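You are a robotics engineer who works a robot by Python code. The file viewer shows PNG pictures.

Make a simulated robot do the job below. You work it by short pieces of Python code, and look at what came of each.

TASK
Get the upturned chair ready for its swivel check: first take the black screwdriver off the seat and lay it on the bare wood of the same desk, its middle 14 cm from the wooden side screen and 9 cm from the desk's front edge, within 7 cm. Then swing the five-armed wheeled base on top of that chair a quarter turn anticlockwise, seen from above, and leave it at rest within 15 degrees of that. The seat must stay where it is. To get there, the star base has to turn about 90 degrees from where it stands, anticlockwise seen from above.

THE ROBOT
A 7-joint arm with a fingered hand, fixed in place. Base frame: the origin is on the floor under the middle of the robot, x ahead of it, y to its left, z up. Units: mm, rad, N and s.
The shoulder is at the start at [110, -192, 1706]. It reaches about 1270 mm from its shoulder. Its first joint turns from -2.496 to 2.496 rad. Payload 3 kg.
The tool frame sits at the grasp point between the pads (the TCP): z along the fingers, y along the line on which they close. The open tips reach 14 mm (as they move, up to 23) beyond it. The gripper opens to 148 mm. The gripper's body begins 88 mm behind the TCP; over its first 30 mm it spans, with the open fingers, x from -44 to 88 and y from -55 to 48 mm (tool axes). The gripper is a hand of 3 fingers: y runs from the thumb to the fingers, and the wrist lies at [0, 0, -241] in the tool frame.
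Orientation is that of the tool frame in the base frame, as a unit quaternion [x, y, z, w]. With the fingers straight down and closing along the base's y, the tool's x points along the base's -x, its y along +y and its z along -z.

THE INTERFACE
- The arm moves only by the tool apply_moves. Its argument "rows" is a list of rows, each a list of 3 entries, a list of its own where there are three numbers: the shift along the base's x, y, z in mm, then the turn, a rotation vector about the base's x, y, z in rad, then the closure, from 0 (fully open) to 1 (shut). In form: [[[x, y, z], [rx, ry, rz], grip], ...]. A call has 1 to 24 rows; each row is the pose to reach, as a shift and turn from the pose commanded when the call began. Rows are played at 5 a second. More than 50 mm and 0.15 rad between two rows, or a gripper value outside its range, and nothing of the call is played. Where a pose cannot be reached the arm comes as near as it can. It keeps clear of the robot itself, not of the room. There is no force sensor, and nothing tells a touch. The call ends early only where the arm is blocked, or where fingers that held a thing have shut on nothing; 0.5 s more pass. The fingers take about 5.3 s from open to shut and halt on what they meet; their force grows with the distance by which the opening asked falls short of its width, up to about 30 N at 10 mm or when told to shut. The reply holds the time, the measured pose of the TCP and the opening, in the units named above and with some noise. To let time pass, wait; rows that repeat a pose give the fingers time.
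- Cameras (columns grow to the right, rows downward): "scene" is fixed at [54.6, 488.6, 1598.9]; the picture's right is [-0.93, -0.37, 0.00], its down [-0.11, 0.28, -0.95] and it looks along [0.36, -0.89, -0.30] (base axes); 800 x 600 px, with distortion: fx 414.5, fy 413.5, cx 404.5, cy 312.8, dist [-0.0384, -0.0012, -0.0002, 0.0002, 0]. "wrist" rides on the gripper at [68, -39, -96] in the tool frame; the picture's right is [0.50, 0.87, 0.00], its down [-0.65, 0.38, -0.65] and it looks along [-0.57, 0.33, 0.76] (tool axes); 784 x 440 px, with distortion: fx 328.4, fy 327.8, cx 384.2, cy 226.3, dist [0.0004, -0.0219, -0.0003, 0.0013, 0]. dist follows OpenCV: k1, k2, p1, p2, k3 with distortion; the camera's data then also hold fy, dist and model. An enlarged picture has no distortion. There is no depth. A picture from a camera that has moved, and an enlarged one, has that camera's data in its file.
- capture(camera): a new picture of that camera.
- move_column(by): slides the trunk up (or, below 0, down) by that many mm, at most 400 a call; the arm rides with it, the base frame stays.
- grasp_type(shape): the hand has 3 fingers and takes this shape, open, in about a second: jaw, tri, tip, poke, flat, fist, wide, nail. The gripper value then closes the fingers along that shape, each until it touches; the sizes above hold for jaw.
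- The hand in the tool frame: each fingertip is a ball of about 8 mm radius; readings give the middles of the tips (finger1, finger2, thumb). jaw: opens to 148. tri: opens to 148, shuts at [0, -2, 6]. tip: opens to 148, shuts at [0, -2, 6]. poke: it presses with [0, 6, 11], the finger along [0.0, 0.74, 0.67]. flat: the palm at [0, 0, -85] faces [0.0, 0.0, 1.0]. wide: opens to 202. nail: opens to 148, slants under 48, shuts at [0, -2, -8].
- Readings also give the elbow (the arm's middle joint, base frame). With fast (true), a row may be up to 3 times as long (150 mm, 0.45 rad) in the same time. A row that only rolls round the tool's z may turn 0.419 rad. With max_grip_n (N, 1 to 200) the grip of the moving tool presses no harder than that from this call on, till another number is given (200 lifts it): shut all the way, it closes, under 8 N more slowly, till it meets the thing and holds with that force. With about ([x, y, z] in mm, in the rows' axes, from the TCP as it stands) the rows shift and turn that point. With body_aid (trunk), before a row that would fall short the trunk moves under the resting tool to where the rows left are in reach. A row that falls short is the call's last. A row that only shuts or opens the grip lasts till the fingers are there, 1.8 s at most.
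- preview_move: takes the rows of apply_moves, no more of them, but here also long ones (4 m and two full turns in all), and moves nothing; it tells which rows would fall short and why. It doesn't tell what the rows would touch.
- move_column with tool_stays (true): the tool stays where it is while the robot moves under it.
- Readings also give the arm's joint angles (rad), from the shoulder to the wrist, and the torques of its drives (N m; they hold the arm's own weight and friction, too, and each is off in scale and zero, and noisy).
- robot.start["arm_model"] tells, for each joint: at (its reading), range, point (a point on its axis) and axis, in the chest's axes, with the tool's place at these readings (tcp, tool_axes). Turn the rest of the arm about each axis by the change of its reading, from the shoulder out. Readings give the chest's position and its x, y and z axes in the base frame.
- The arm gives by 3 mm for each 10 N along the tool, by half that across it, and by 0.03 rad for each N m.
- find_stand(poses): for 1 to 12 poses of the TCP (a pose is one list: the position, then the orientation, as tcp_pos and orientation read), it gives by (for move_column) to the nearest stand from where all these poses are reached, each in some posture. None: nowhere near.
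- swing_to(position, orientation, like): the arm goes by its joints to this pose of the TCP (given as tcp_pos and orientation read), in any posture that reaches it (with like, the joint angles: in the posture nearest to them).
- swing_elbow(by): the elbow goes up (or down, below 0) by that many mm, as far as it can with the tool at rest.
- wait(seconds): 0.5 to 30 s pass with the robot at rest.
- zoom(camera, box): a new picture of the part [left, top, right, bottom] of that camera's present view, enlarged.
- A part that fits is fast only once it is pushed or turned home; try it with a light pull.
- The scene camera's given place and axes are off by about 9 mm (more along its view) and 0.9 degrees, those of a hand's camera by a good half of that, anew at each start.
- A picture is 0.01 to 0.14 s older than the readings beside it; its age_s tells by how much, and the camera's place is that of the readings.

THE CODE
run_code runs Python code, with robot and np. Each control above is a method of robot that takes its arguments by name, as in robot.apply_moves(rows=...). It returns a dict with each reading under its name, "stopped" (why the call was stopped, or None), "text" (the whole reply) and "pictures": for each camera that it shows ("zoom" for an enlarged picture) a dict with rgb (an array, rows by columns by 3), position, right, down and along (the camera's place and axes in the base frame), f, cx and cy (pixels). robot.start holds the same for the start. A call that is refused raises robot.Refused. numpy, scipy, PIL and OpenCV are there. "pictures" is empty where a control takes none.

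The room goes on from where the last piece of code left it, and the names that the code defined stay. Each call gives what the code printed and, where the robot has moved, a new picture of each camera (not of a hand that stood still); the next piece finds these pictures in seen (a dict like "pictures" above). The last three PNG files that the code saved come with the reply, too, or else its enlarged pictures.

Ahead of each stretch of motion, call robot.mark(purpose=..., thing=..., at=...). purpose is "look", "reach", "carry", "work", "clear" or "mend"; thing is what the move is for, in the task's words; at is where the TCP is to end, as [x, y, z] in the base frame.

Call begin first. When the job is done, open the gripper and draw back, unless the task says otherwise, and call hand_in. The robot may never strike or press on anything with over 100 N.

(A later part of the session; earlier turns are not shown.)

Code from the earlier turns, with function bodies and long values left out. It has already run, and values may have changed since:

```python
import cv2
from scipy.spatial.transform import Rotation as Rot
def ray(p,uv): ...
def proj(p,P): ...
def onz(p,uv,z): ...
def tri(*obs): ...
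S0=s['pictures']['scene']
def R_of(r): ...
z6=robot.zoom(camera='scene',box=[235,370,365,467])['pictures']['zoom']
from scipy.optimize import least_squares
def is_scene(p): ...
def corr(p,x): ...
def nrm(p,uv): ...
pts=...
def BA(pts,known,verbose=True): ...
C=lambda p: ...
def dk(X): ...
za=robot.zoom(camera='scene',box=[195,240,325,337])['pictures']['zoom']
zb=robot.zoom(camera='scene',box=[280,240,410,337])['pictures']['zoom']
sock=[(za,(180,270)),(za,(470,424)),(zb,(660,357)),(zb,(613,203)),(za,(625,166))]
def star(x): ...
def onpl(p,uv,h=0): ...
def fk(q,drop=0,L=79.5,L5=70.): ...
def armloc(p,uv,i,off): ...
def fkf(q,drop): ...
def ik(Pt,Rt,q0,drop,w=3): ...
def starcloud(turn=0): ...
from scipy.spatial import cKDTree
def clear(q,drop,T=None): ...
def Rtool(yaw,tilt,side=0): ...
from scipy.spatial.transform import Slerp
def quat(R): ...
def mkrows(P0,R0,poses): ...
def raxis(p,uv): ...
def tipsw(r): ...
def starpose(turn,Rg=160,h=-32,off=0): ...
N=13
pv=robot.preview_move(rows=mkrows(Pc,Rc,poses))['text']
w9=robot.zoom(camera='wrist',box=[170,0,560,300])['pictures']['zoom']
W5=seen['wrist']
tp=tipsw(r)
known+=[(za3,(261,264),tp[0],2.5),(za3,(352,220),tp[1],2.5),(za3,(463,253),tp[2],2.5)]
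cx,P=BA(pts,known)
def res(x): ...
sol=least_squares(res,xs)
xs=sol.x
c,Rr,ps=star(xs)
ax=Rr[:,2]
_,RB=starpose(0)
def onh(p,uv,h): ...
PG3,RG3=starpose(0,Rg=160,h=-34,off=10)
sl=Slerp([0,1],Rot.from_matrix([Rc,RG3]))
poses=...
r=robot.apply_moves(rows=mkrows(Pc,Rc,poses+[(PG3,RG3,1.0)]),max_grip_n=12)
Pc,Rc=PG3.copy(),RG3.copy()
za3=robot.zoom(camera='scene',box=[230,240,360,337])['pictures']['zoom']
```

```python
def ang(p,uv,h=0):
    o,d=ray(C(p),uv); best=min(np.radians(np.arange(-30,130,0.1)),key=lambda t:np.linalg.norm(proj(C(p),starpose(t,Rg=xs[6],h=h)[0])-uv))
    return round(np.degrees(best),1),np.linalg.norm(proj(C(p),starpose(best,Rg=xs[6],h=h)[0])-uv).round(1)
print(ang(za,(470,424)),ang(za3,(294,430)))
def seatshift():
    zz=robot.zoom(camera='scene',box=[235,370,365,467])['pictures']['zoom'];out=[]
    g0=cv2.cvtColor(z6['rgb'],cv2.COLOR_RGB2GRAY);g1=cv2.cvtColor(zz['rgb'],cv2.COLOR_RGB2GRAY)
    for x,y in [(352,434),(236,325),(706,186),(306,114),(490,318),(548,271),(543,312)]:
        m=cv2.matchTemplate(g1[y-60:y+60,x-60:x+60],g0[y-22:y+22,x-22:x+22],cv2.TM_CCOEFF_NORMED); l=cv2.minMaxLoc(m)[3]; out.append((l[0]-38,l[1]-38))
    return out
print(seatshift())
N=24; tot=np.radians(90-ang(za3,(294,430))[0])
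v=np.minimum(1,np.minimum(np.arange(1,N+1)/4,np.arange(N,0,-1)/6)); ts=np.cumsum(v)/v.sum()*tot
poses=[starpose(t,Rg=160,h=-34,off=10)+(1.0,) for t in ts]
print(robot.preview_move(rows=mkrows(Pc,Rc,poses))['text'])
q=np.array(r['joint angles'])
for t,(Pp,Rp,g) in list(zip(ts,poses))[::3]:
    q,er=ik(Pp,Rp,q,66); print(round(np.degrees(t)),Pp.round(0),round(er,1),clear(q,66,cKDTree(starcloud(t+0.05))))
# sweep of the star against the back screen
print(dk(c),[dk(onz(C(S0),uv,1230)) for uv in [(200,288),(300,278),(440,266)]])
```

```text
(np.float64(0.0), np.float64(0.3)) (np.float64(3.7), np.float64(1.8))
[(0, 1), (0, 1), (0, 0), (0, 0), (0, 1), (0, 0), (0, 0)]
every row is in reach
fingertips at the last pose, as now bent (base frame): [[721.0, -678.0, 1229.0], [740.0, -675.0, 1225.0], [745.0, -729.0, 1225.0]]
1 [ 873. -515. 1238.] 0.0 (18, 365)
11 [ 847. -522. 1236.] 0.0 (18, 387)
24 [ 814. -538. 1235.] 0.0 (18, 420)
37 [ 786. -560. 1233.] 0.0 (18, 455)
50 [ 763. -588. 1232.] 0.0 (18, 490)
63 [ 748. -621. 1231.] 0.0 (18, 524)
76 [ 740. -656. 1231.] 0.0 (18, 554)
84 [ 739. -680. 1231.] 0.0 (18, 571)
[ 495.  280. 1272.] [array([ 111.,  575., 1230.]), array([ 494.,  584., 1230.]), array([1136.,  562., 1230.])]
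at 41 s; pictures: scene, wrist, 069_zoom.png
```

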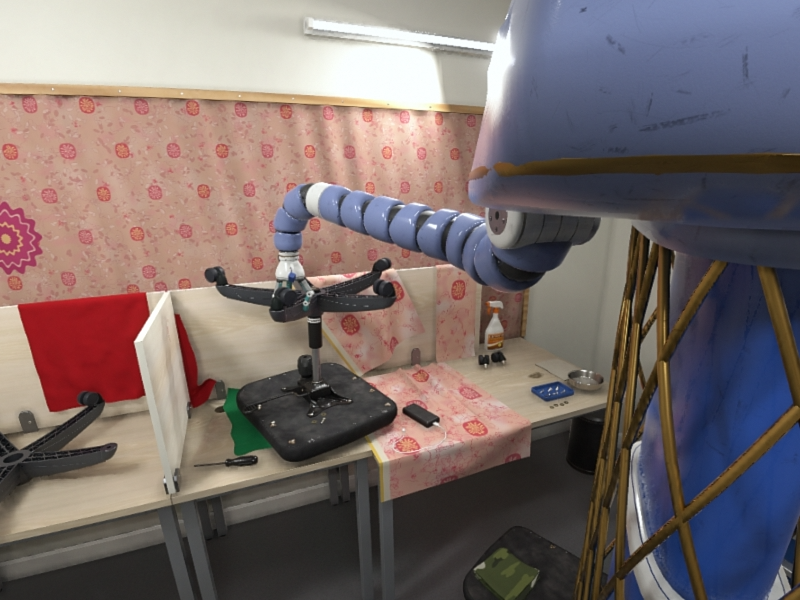

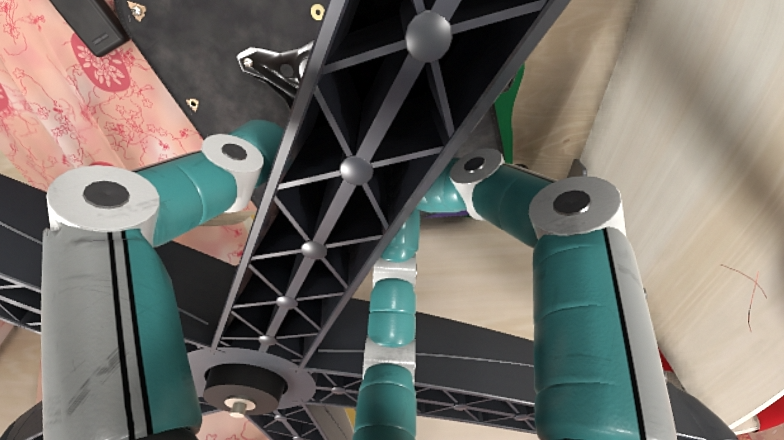

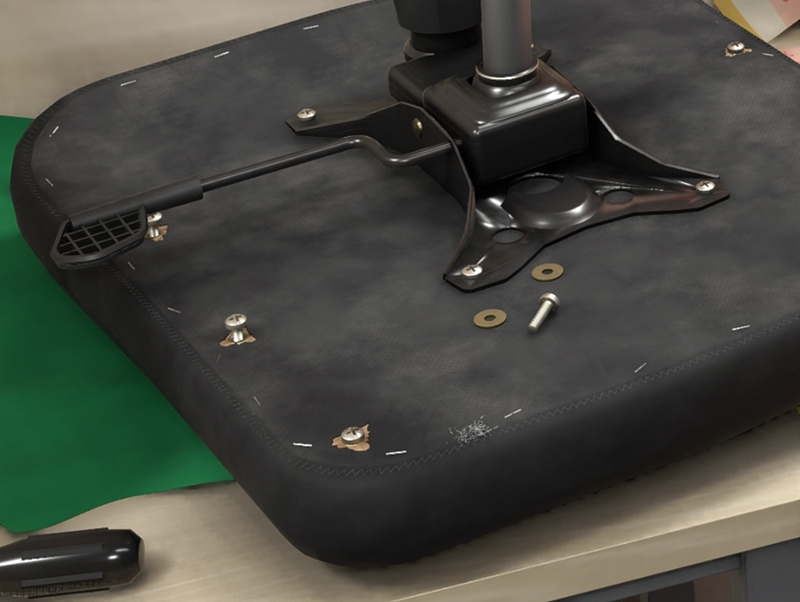

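```python
robot.mark(purpose='work',thing='five-armed wheeled base',at=poses[-1][0].round().tolist())
r=robot.apply_moves(rows=mkrows(Pc,Rc,poses));print(r['text'],r['stopped'])
Pc,Rc=poses[-1][0].copy(),poses[-1][1].copy()
print(Pc,seatshift())
z15=robot.zoom(camera='scene',box=[190,220,410,385])['pictures']['zoom']
print([proj(C(z15),starpose(np.pi/2+i*2*np.pi/5,Rg=xs[6],h=0)[0]).round() for i in range(5)])
```

```text
clock: 46.1
tcp_pos: [741.4, -683.5, 1230.7]
orientation: [-0.068, 0.997, 0.0, 0.026]
finger_gap: 46.6
shape: jaw
fingertips: [[15.7, 8.8, 0.9], [-3.3, 9.3, 4.8], [0.5, -43.7, 5.7]]
joint angles: [1.372, 0.578, -0.464, 0.037, 0.155, -0.588, -2.121]
joint torques: [3.28, 11.58, 6.11, -5.84, -1.3, -5.22, -0.16]
elbow: [483.1, -578.4, 1532.1]
joints allow a turn about the tool's z of: [5.061, -0.873]
trunk travel left (down, up): [-758.0, 132.0]
chest position: [4.0, -3.4, 1556.2]
chest axes: [[1.0, 0.0001, -0.002], [-0.0001, 1.0, 0.0025], [0.002, -0.0025, 1.0]] None
[ 739.09832313 -686.05678029 1230.52618947] [(0, 0), (0, -1), (0, 0), (0, 0), (0, 0), (0, 0), (0, 0)]
[array([755., 258.]), array([628., 180.]), array([307., 177.]), array([112., 258.]), array([418., 328.])]
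at 46 s; pictures: scene, wrist, 073_zoom.png, 074_zoom.png
```

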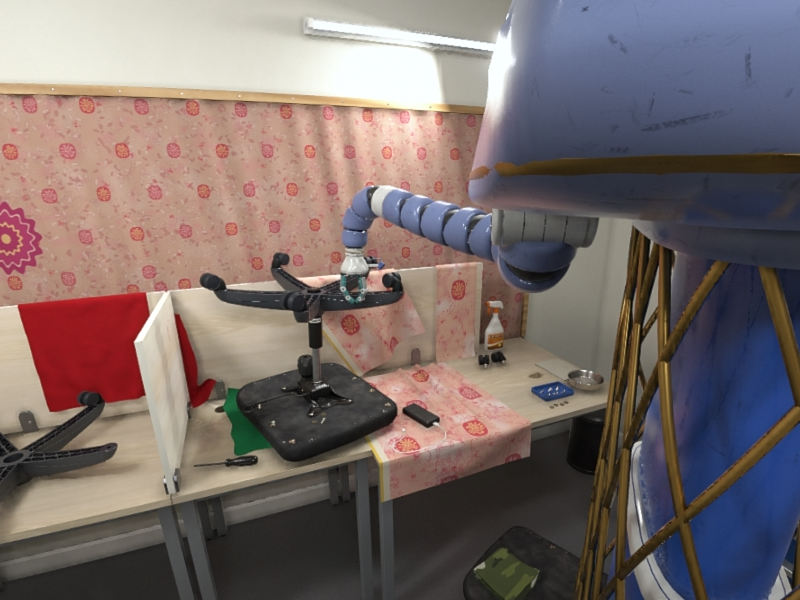

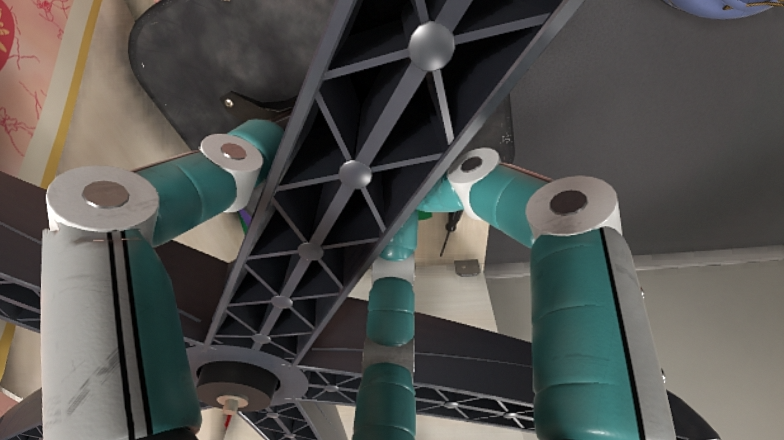

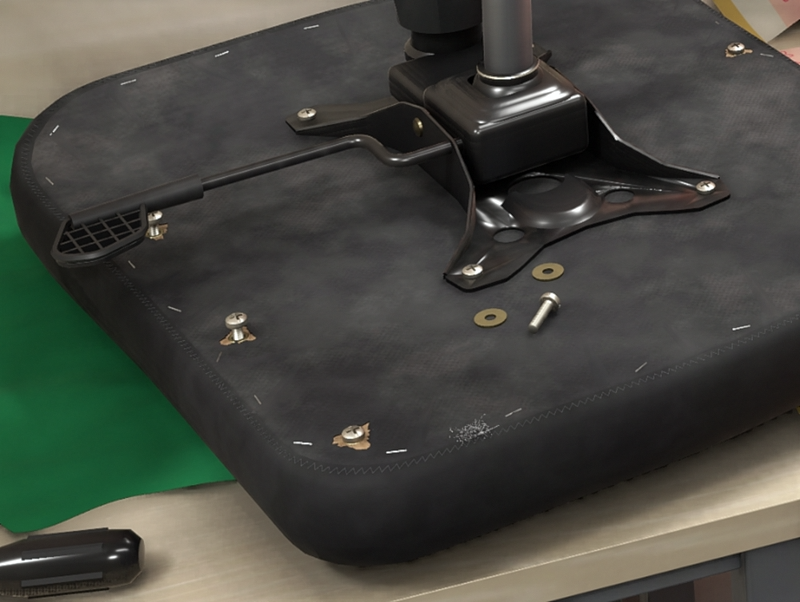

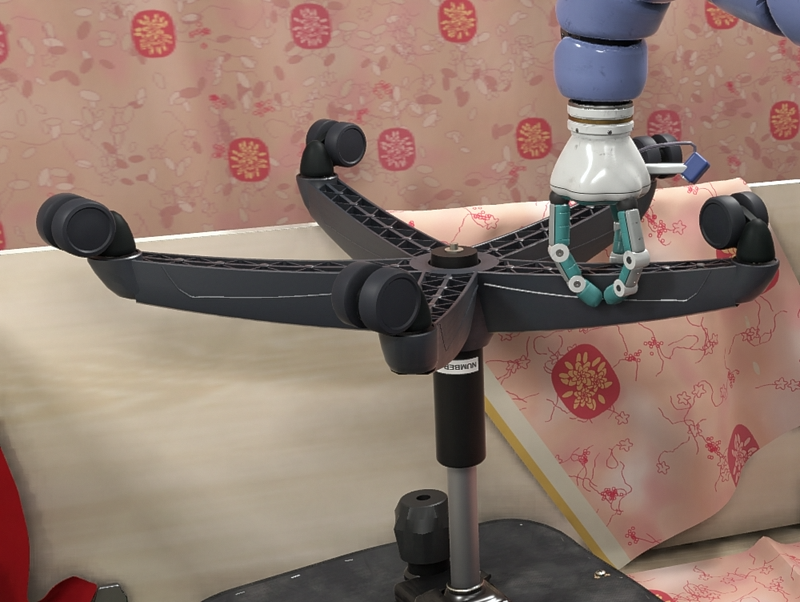

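```python
PE,RE=starpose(tot,Rg=160,h=130,off=10)
poses=[(Pc,Rc,0.3)]+[(Pc+(PE-Pc)*t,Rc,g) for t,g in [(0.06,.26),(0.2,.22),(0.38,.17),(0.58,.12),(0.77,.08),(0.92,.04),(1,0)]]
pv=robot.preview_move(rows=mkrows(Pc,Rc,poses))['text'];print(pv,PE);assert pv.startswith('every row')
robot.mark(purpose='clear',thing='five-armed wheeled base',at=PE.round().tolist())
r=robot.apply_moves(rows=mkrows(Pc,Rc,poses[:1]));print(r['finger_gap'],r['fingertips'],r['stopped'])
if r['finger_gap']>80:
    r=robot.apply_moves(rows=mkrows(Pc,Rc,poses[1:]));print(r['text'],r['stopped']);Pc=PE.copy()
print(seatshift())
z16=robot.zoom(camera='scene',box=[190,220,410,385])['pictures']['zoom']
z17=robot.zoom(camera='scene',box=[140,400,300,520])['pictures']['zoom']
```

```text
every row is in reach
fingertips at the last pose, as now bent (base frame): [[714.0, -680.0, 1392.0], [733.0, -677.0, 1389.0], [737.0, -730.0, 1388.0]] [ 731.46834979 -686.75937015 1394.3470974 ]
105.5 [[51.0, 29.7, 6.4], [-51.7, 29.7, 4.7], [-0.1, -60.1, 5.7]] None
clock: 49.2
tcp_pos: [729.8, -688.2, 1394.7]
orientation: [-0.067, 0.997, 0.001, 0.024]
finger_gap: 147.5
shape: jaw
fingertips: [[71.3, 41.6, 5.4], [-70.8, 40.8, 6.5], [-0.7, -81.7, 6.5]]
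joint angles: [1.262, 0.635, -0.36, 0.077, 0.284, -0.691, -2.128]
joint torques: [-0.13, 17.24, 3.13, 6.54, 0.07, -0.35, -0.11]
elbow: [481.1, -577.8, 1631.2]
joints allow a turn about the tool's z of: [5.061, -0.698]
trunk travel left (down, up): [-758.0, 132.0]
chest position: [2.1, -3.7, 1555.3]
chest axes: [[1.0, -0.0001, -0.0015], [0.0001, 1.0, 0.0028], [0.0015, -0.0028, 1.0]] None
[(0, 0), (0, 0), (0, 0), (0, 0), (0, 0), (0, 0), (0, 0)]
at 49 s; pictures: scene, wrist, 079_zoom.png, 080_zoom.png, 081_zoom.png
```

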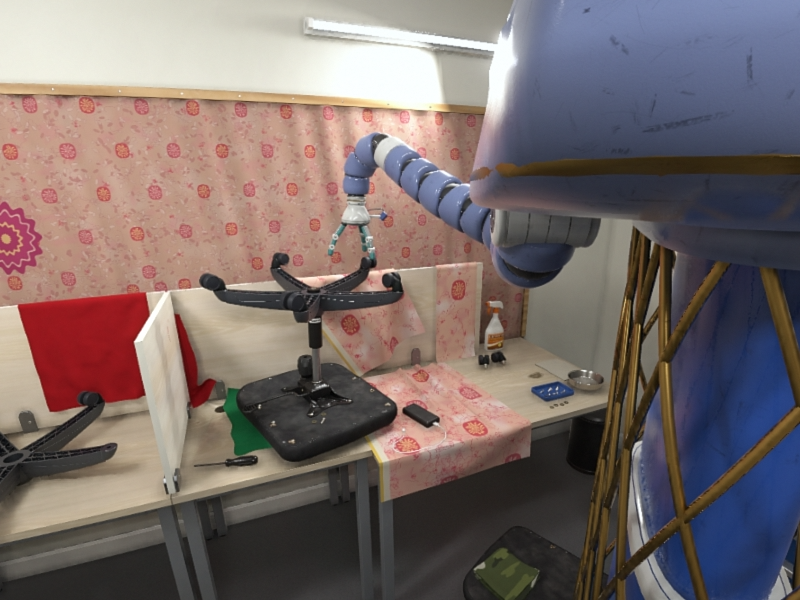

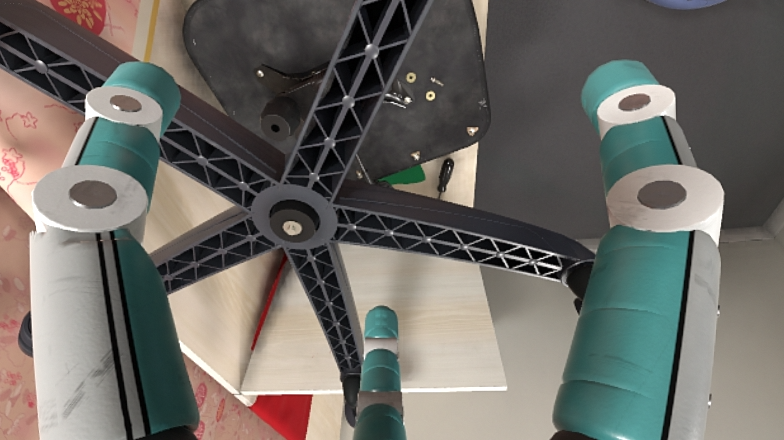

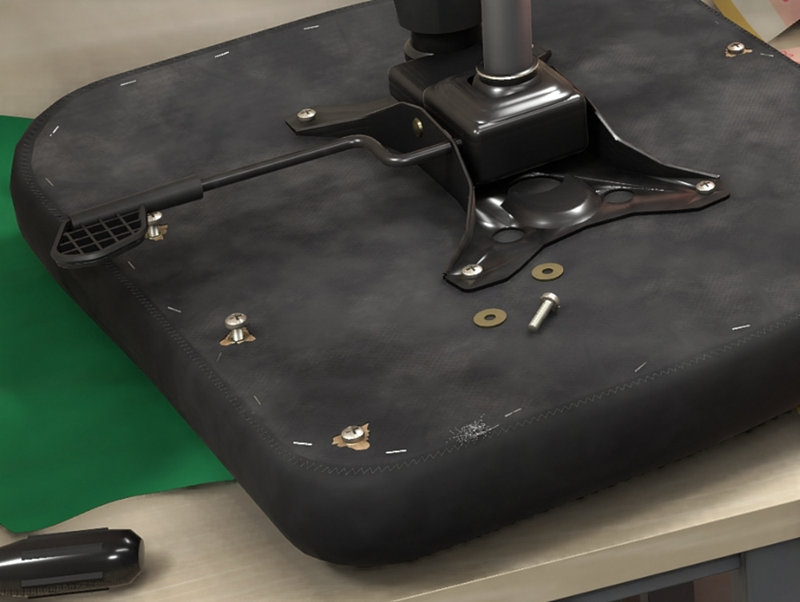

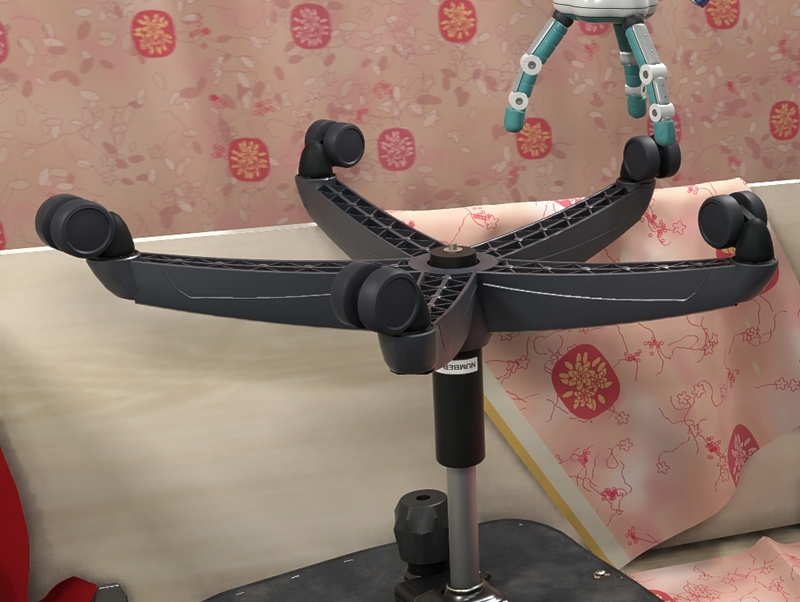

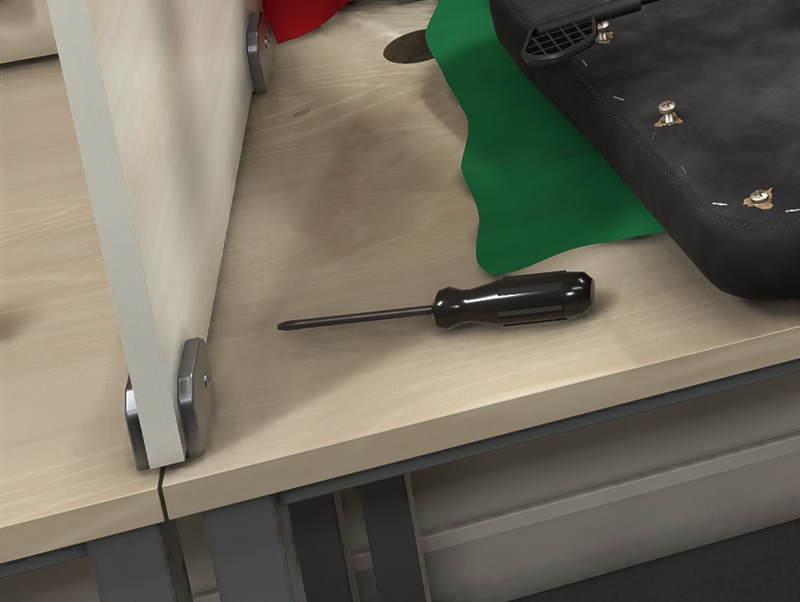

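```python
import time; time.sleep(2)
Wf=robot.capture(camera='wrist')['pictures']['wrist']
for uv,h in [((371,52),-19),((348,102),-23)]:
    X=onh(seen['wrist'],uv,h); print('turn',np.degrees(np.arctan2(-X[1],X[0])).round(1))
print('turn from the scene',ang(z16,(409,329))[0]+72)
z18=robot.zoom(camera='scene',box=[190,220,410,385])['pictures']['zoom']
g0,g1=[cv2.cvtColor(z['rgb'],cv2.COLOR_RGB2GRAY) for z in (z16,z18)]
print('drift px',np.array(cv2.minMaxLoc(cv2.matchTemplate(g1[230:400,300:480],g0[260:370,330:450],cv2.TM_CCOEFF_NORMED))[3])-30)
print('screwdriver middle',dk((onz(C(z17),(277,327),760)+onz(C(z17),(593,291),762))/2))
```

```text
turn 88.1
turn 88.0
turn from the scene 88.7
drift px [0 0]
screwdriver middle [141.  94. 761.]
at 49 s; pictures: 084_zoom.png
```

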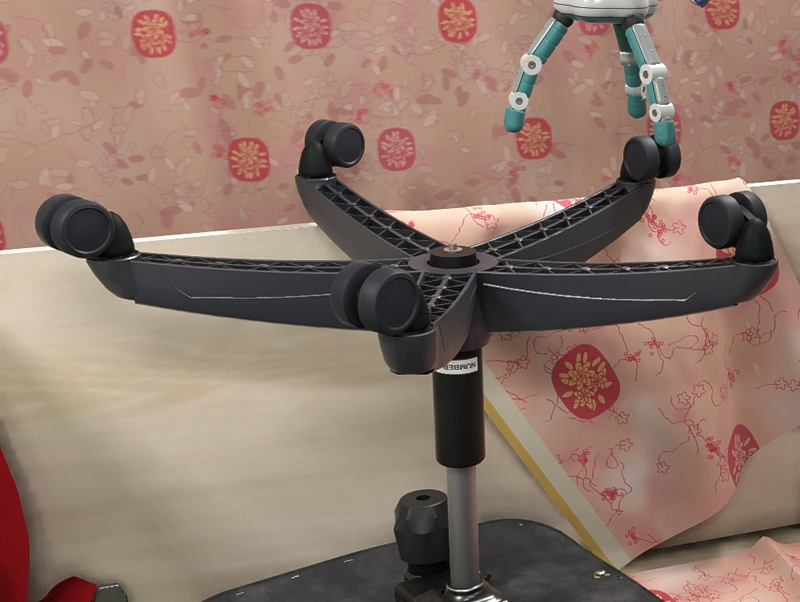

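Request:
hand_in()

```text
Handed in.
```

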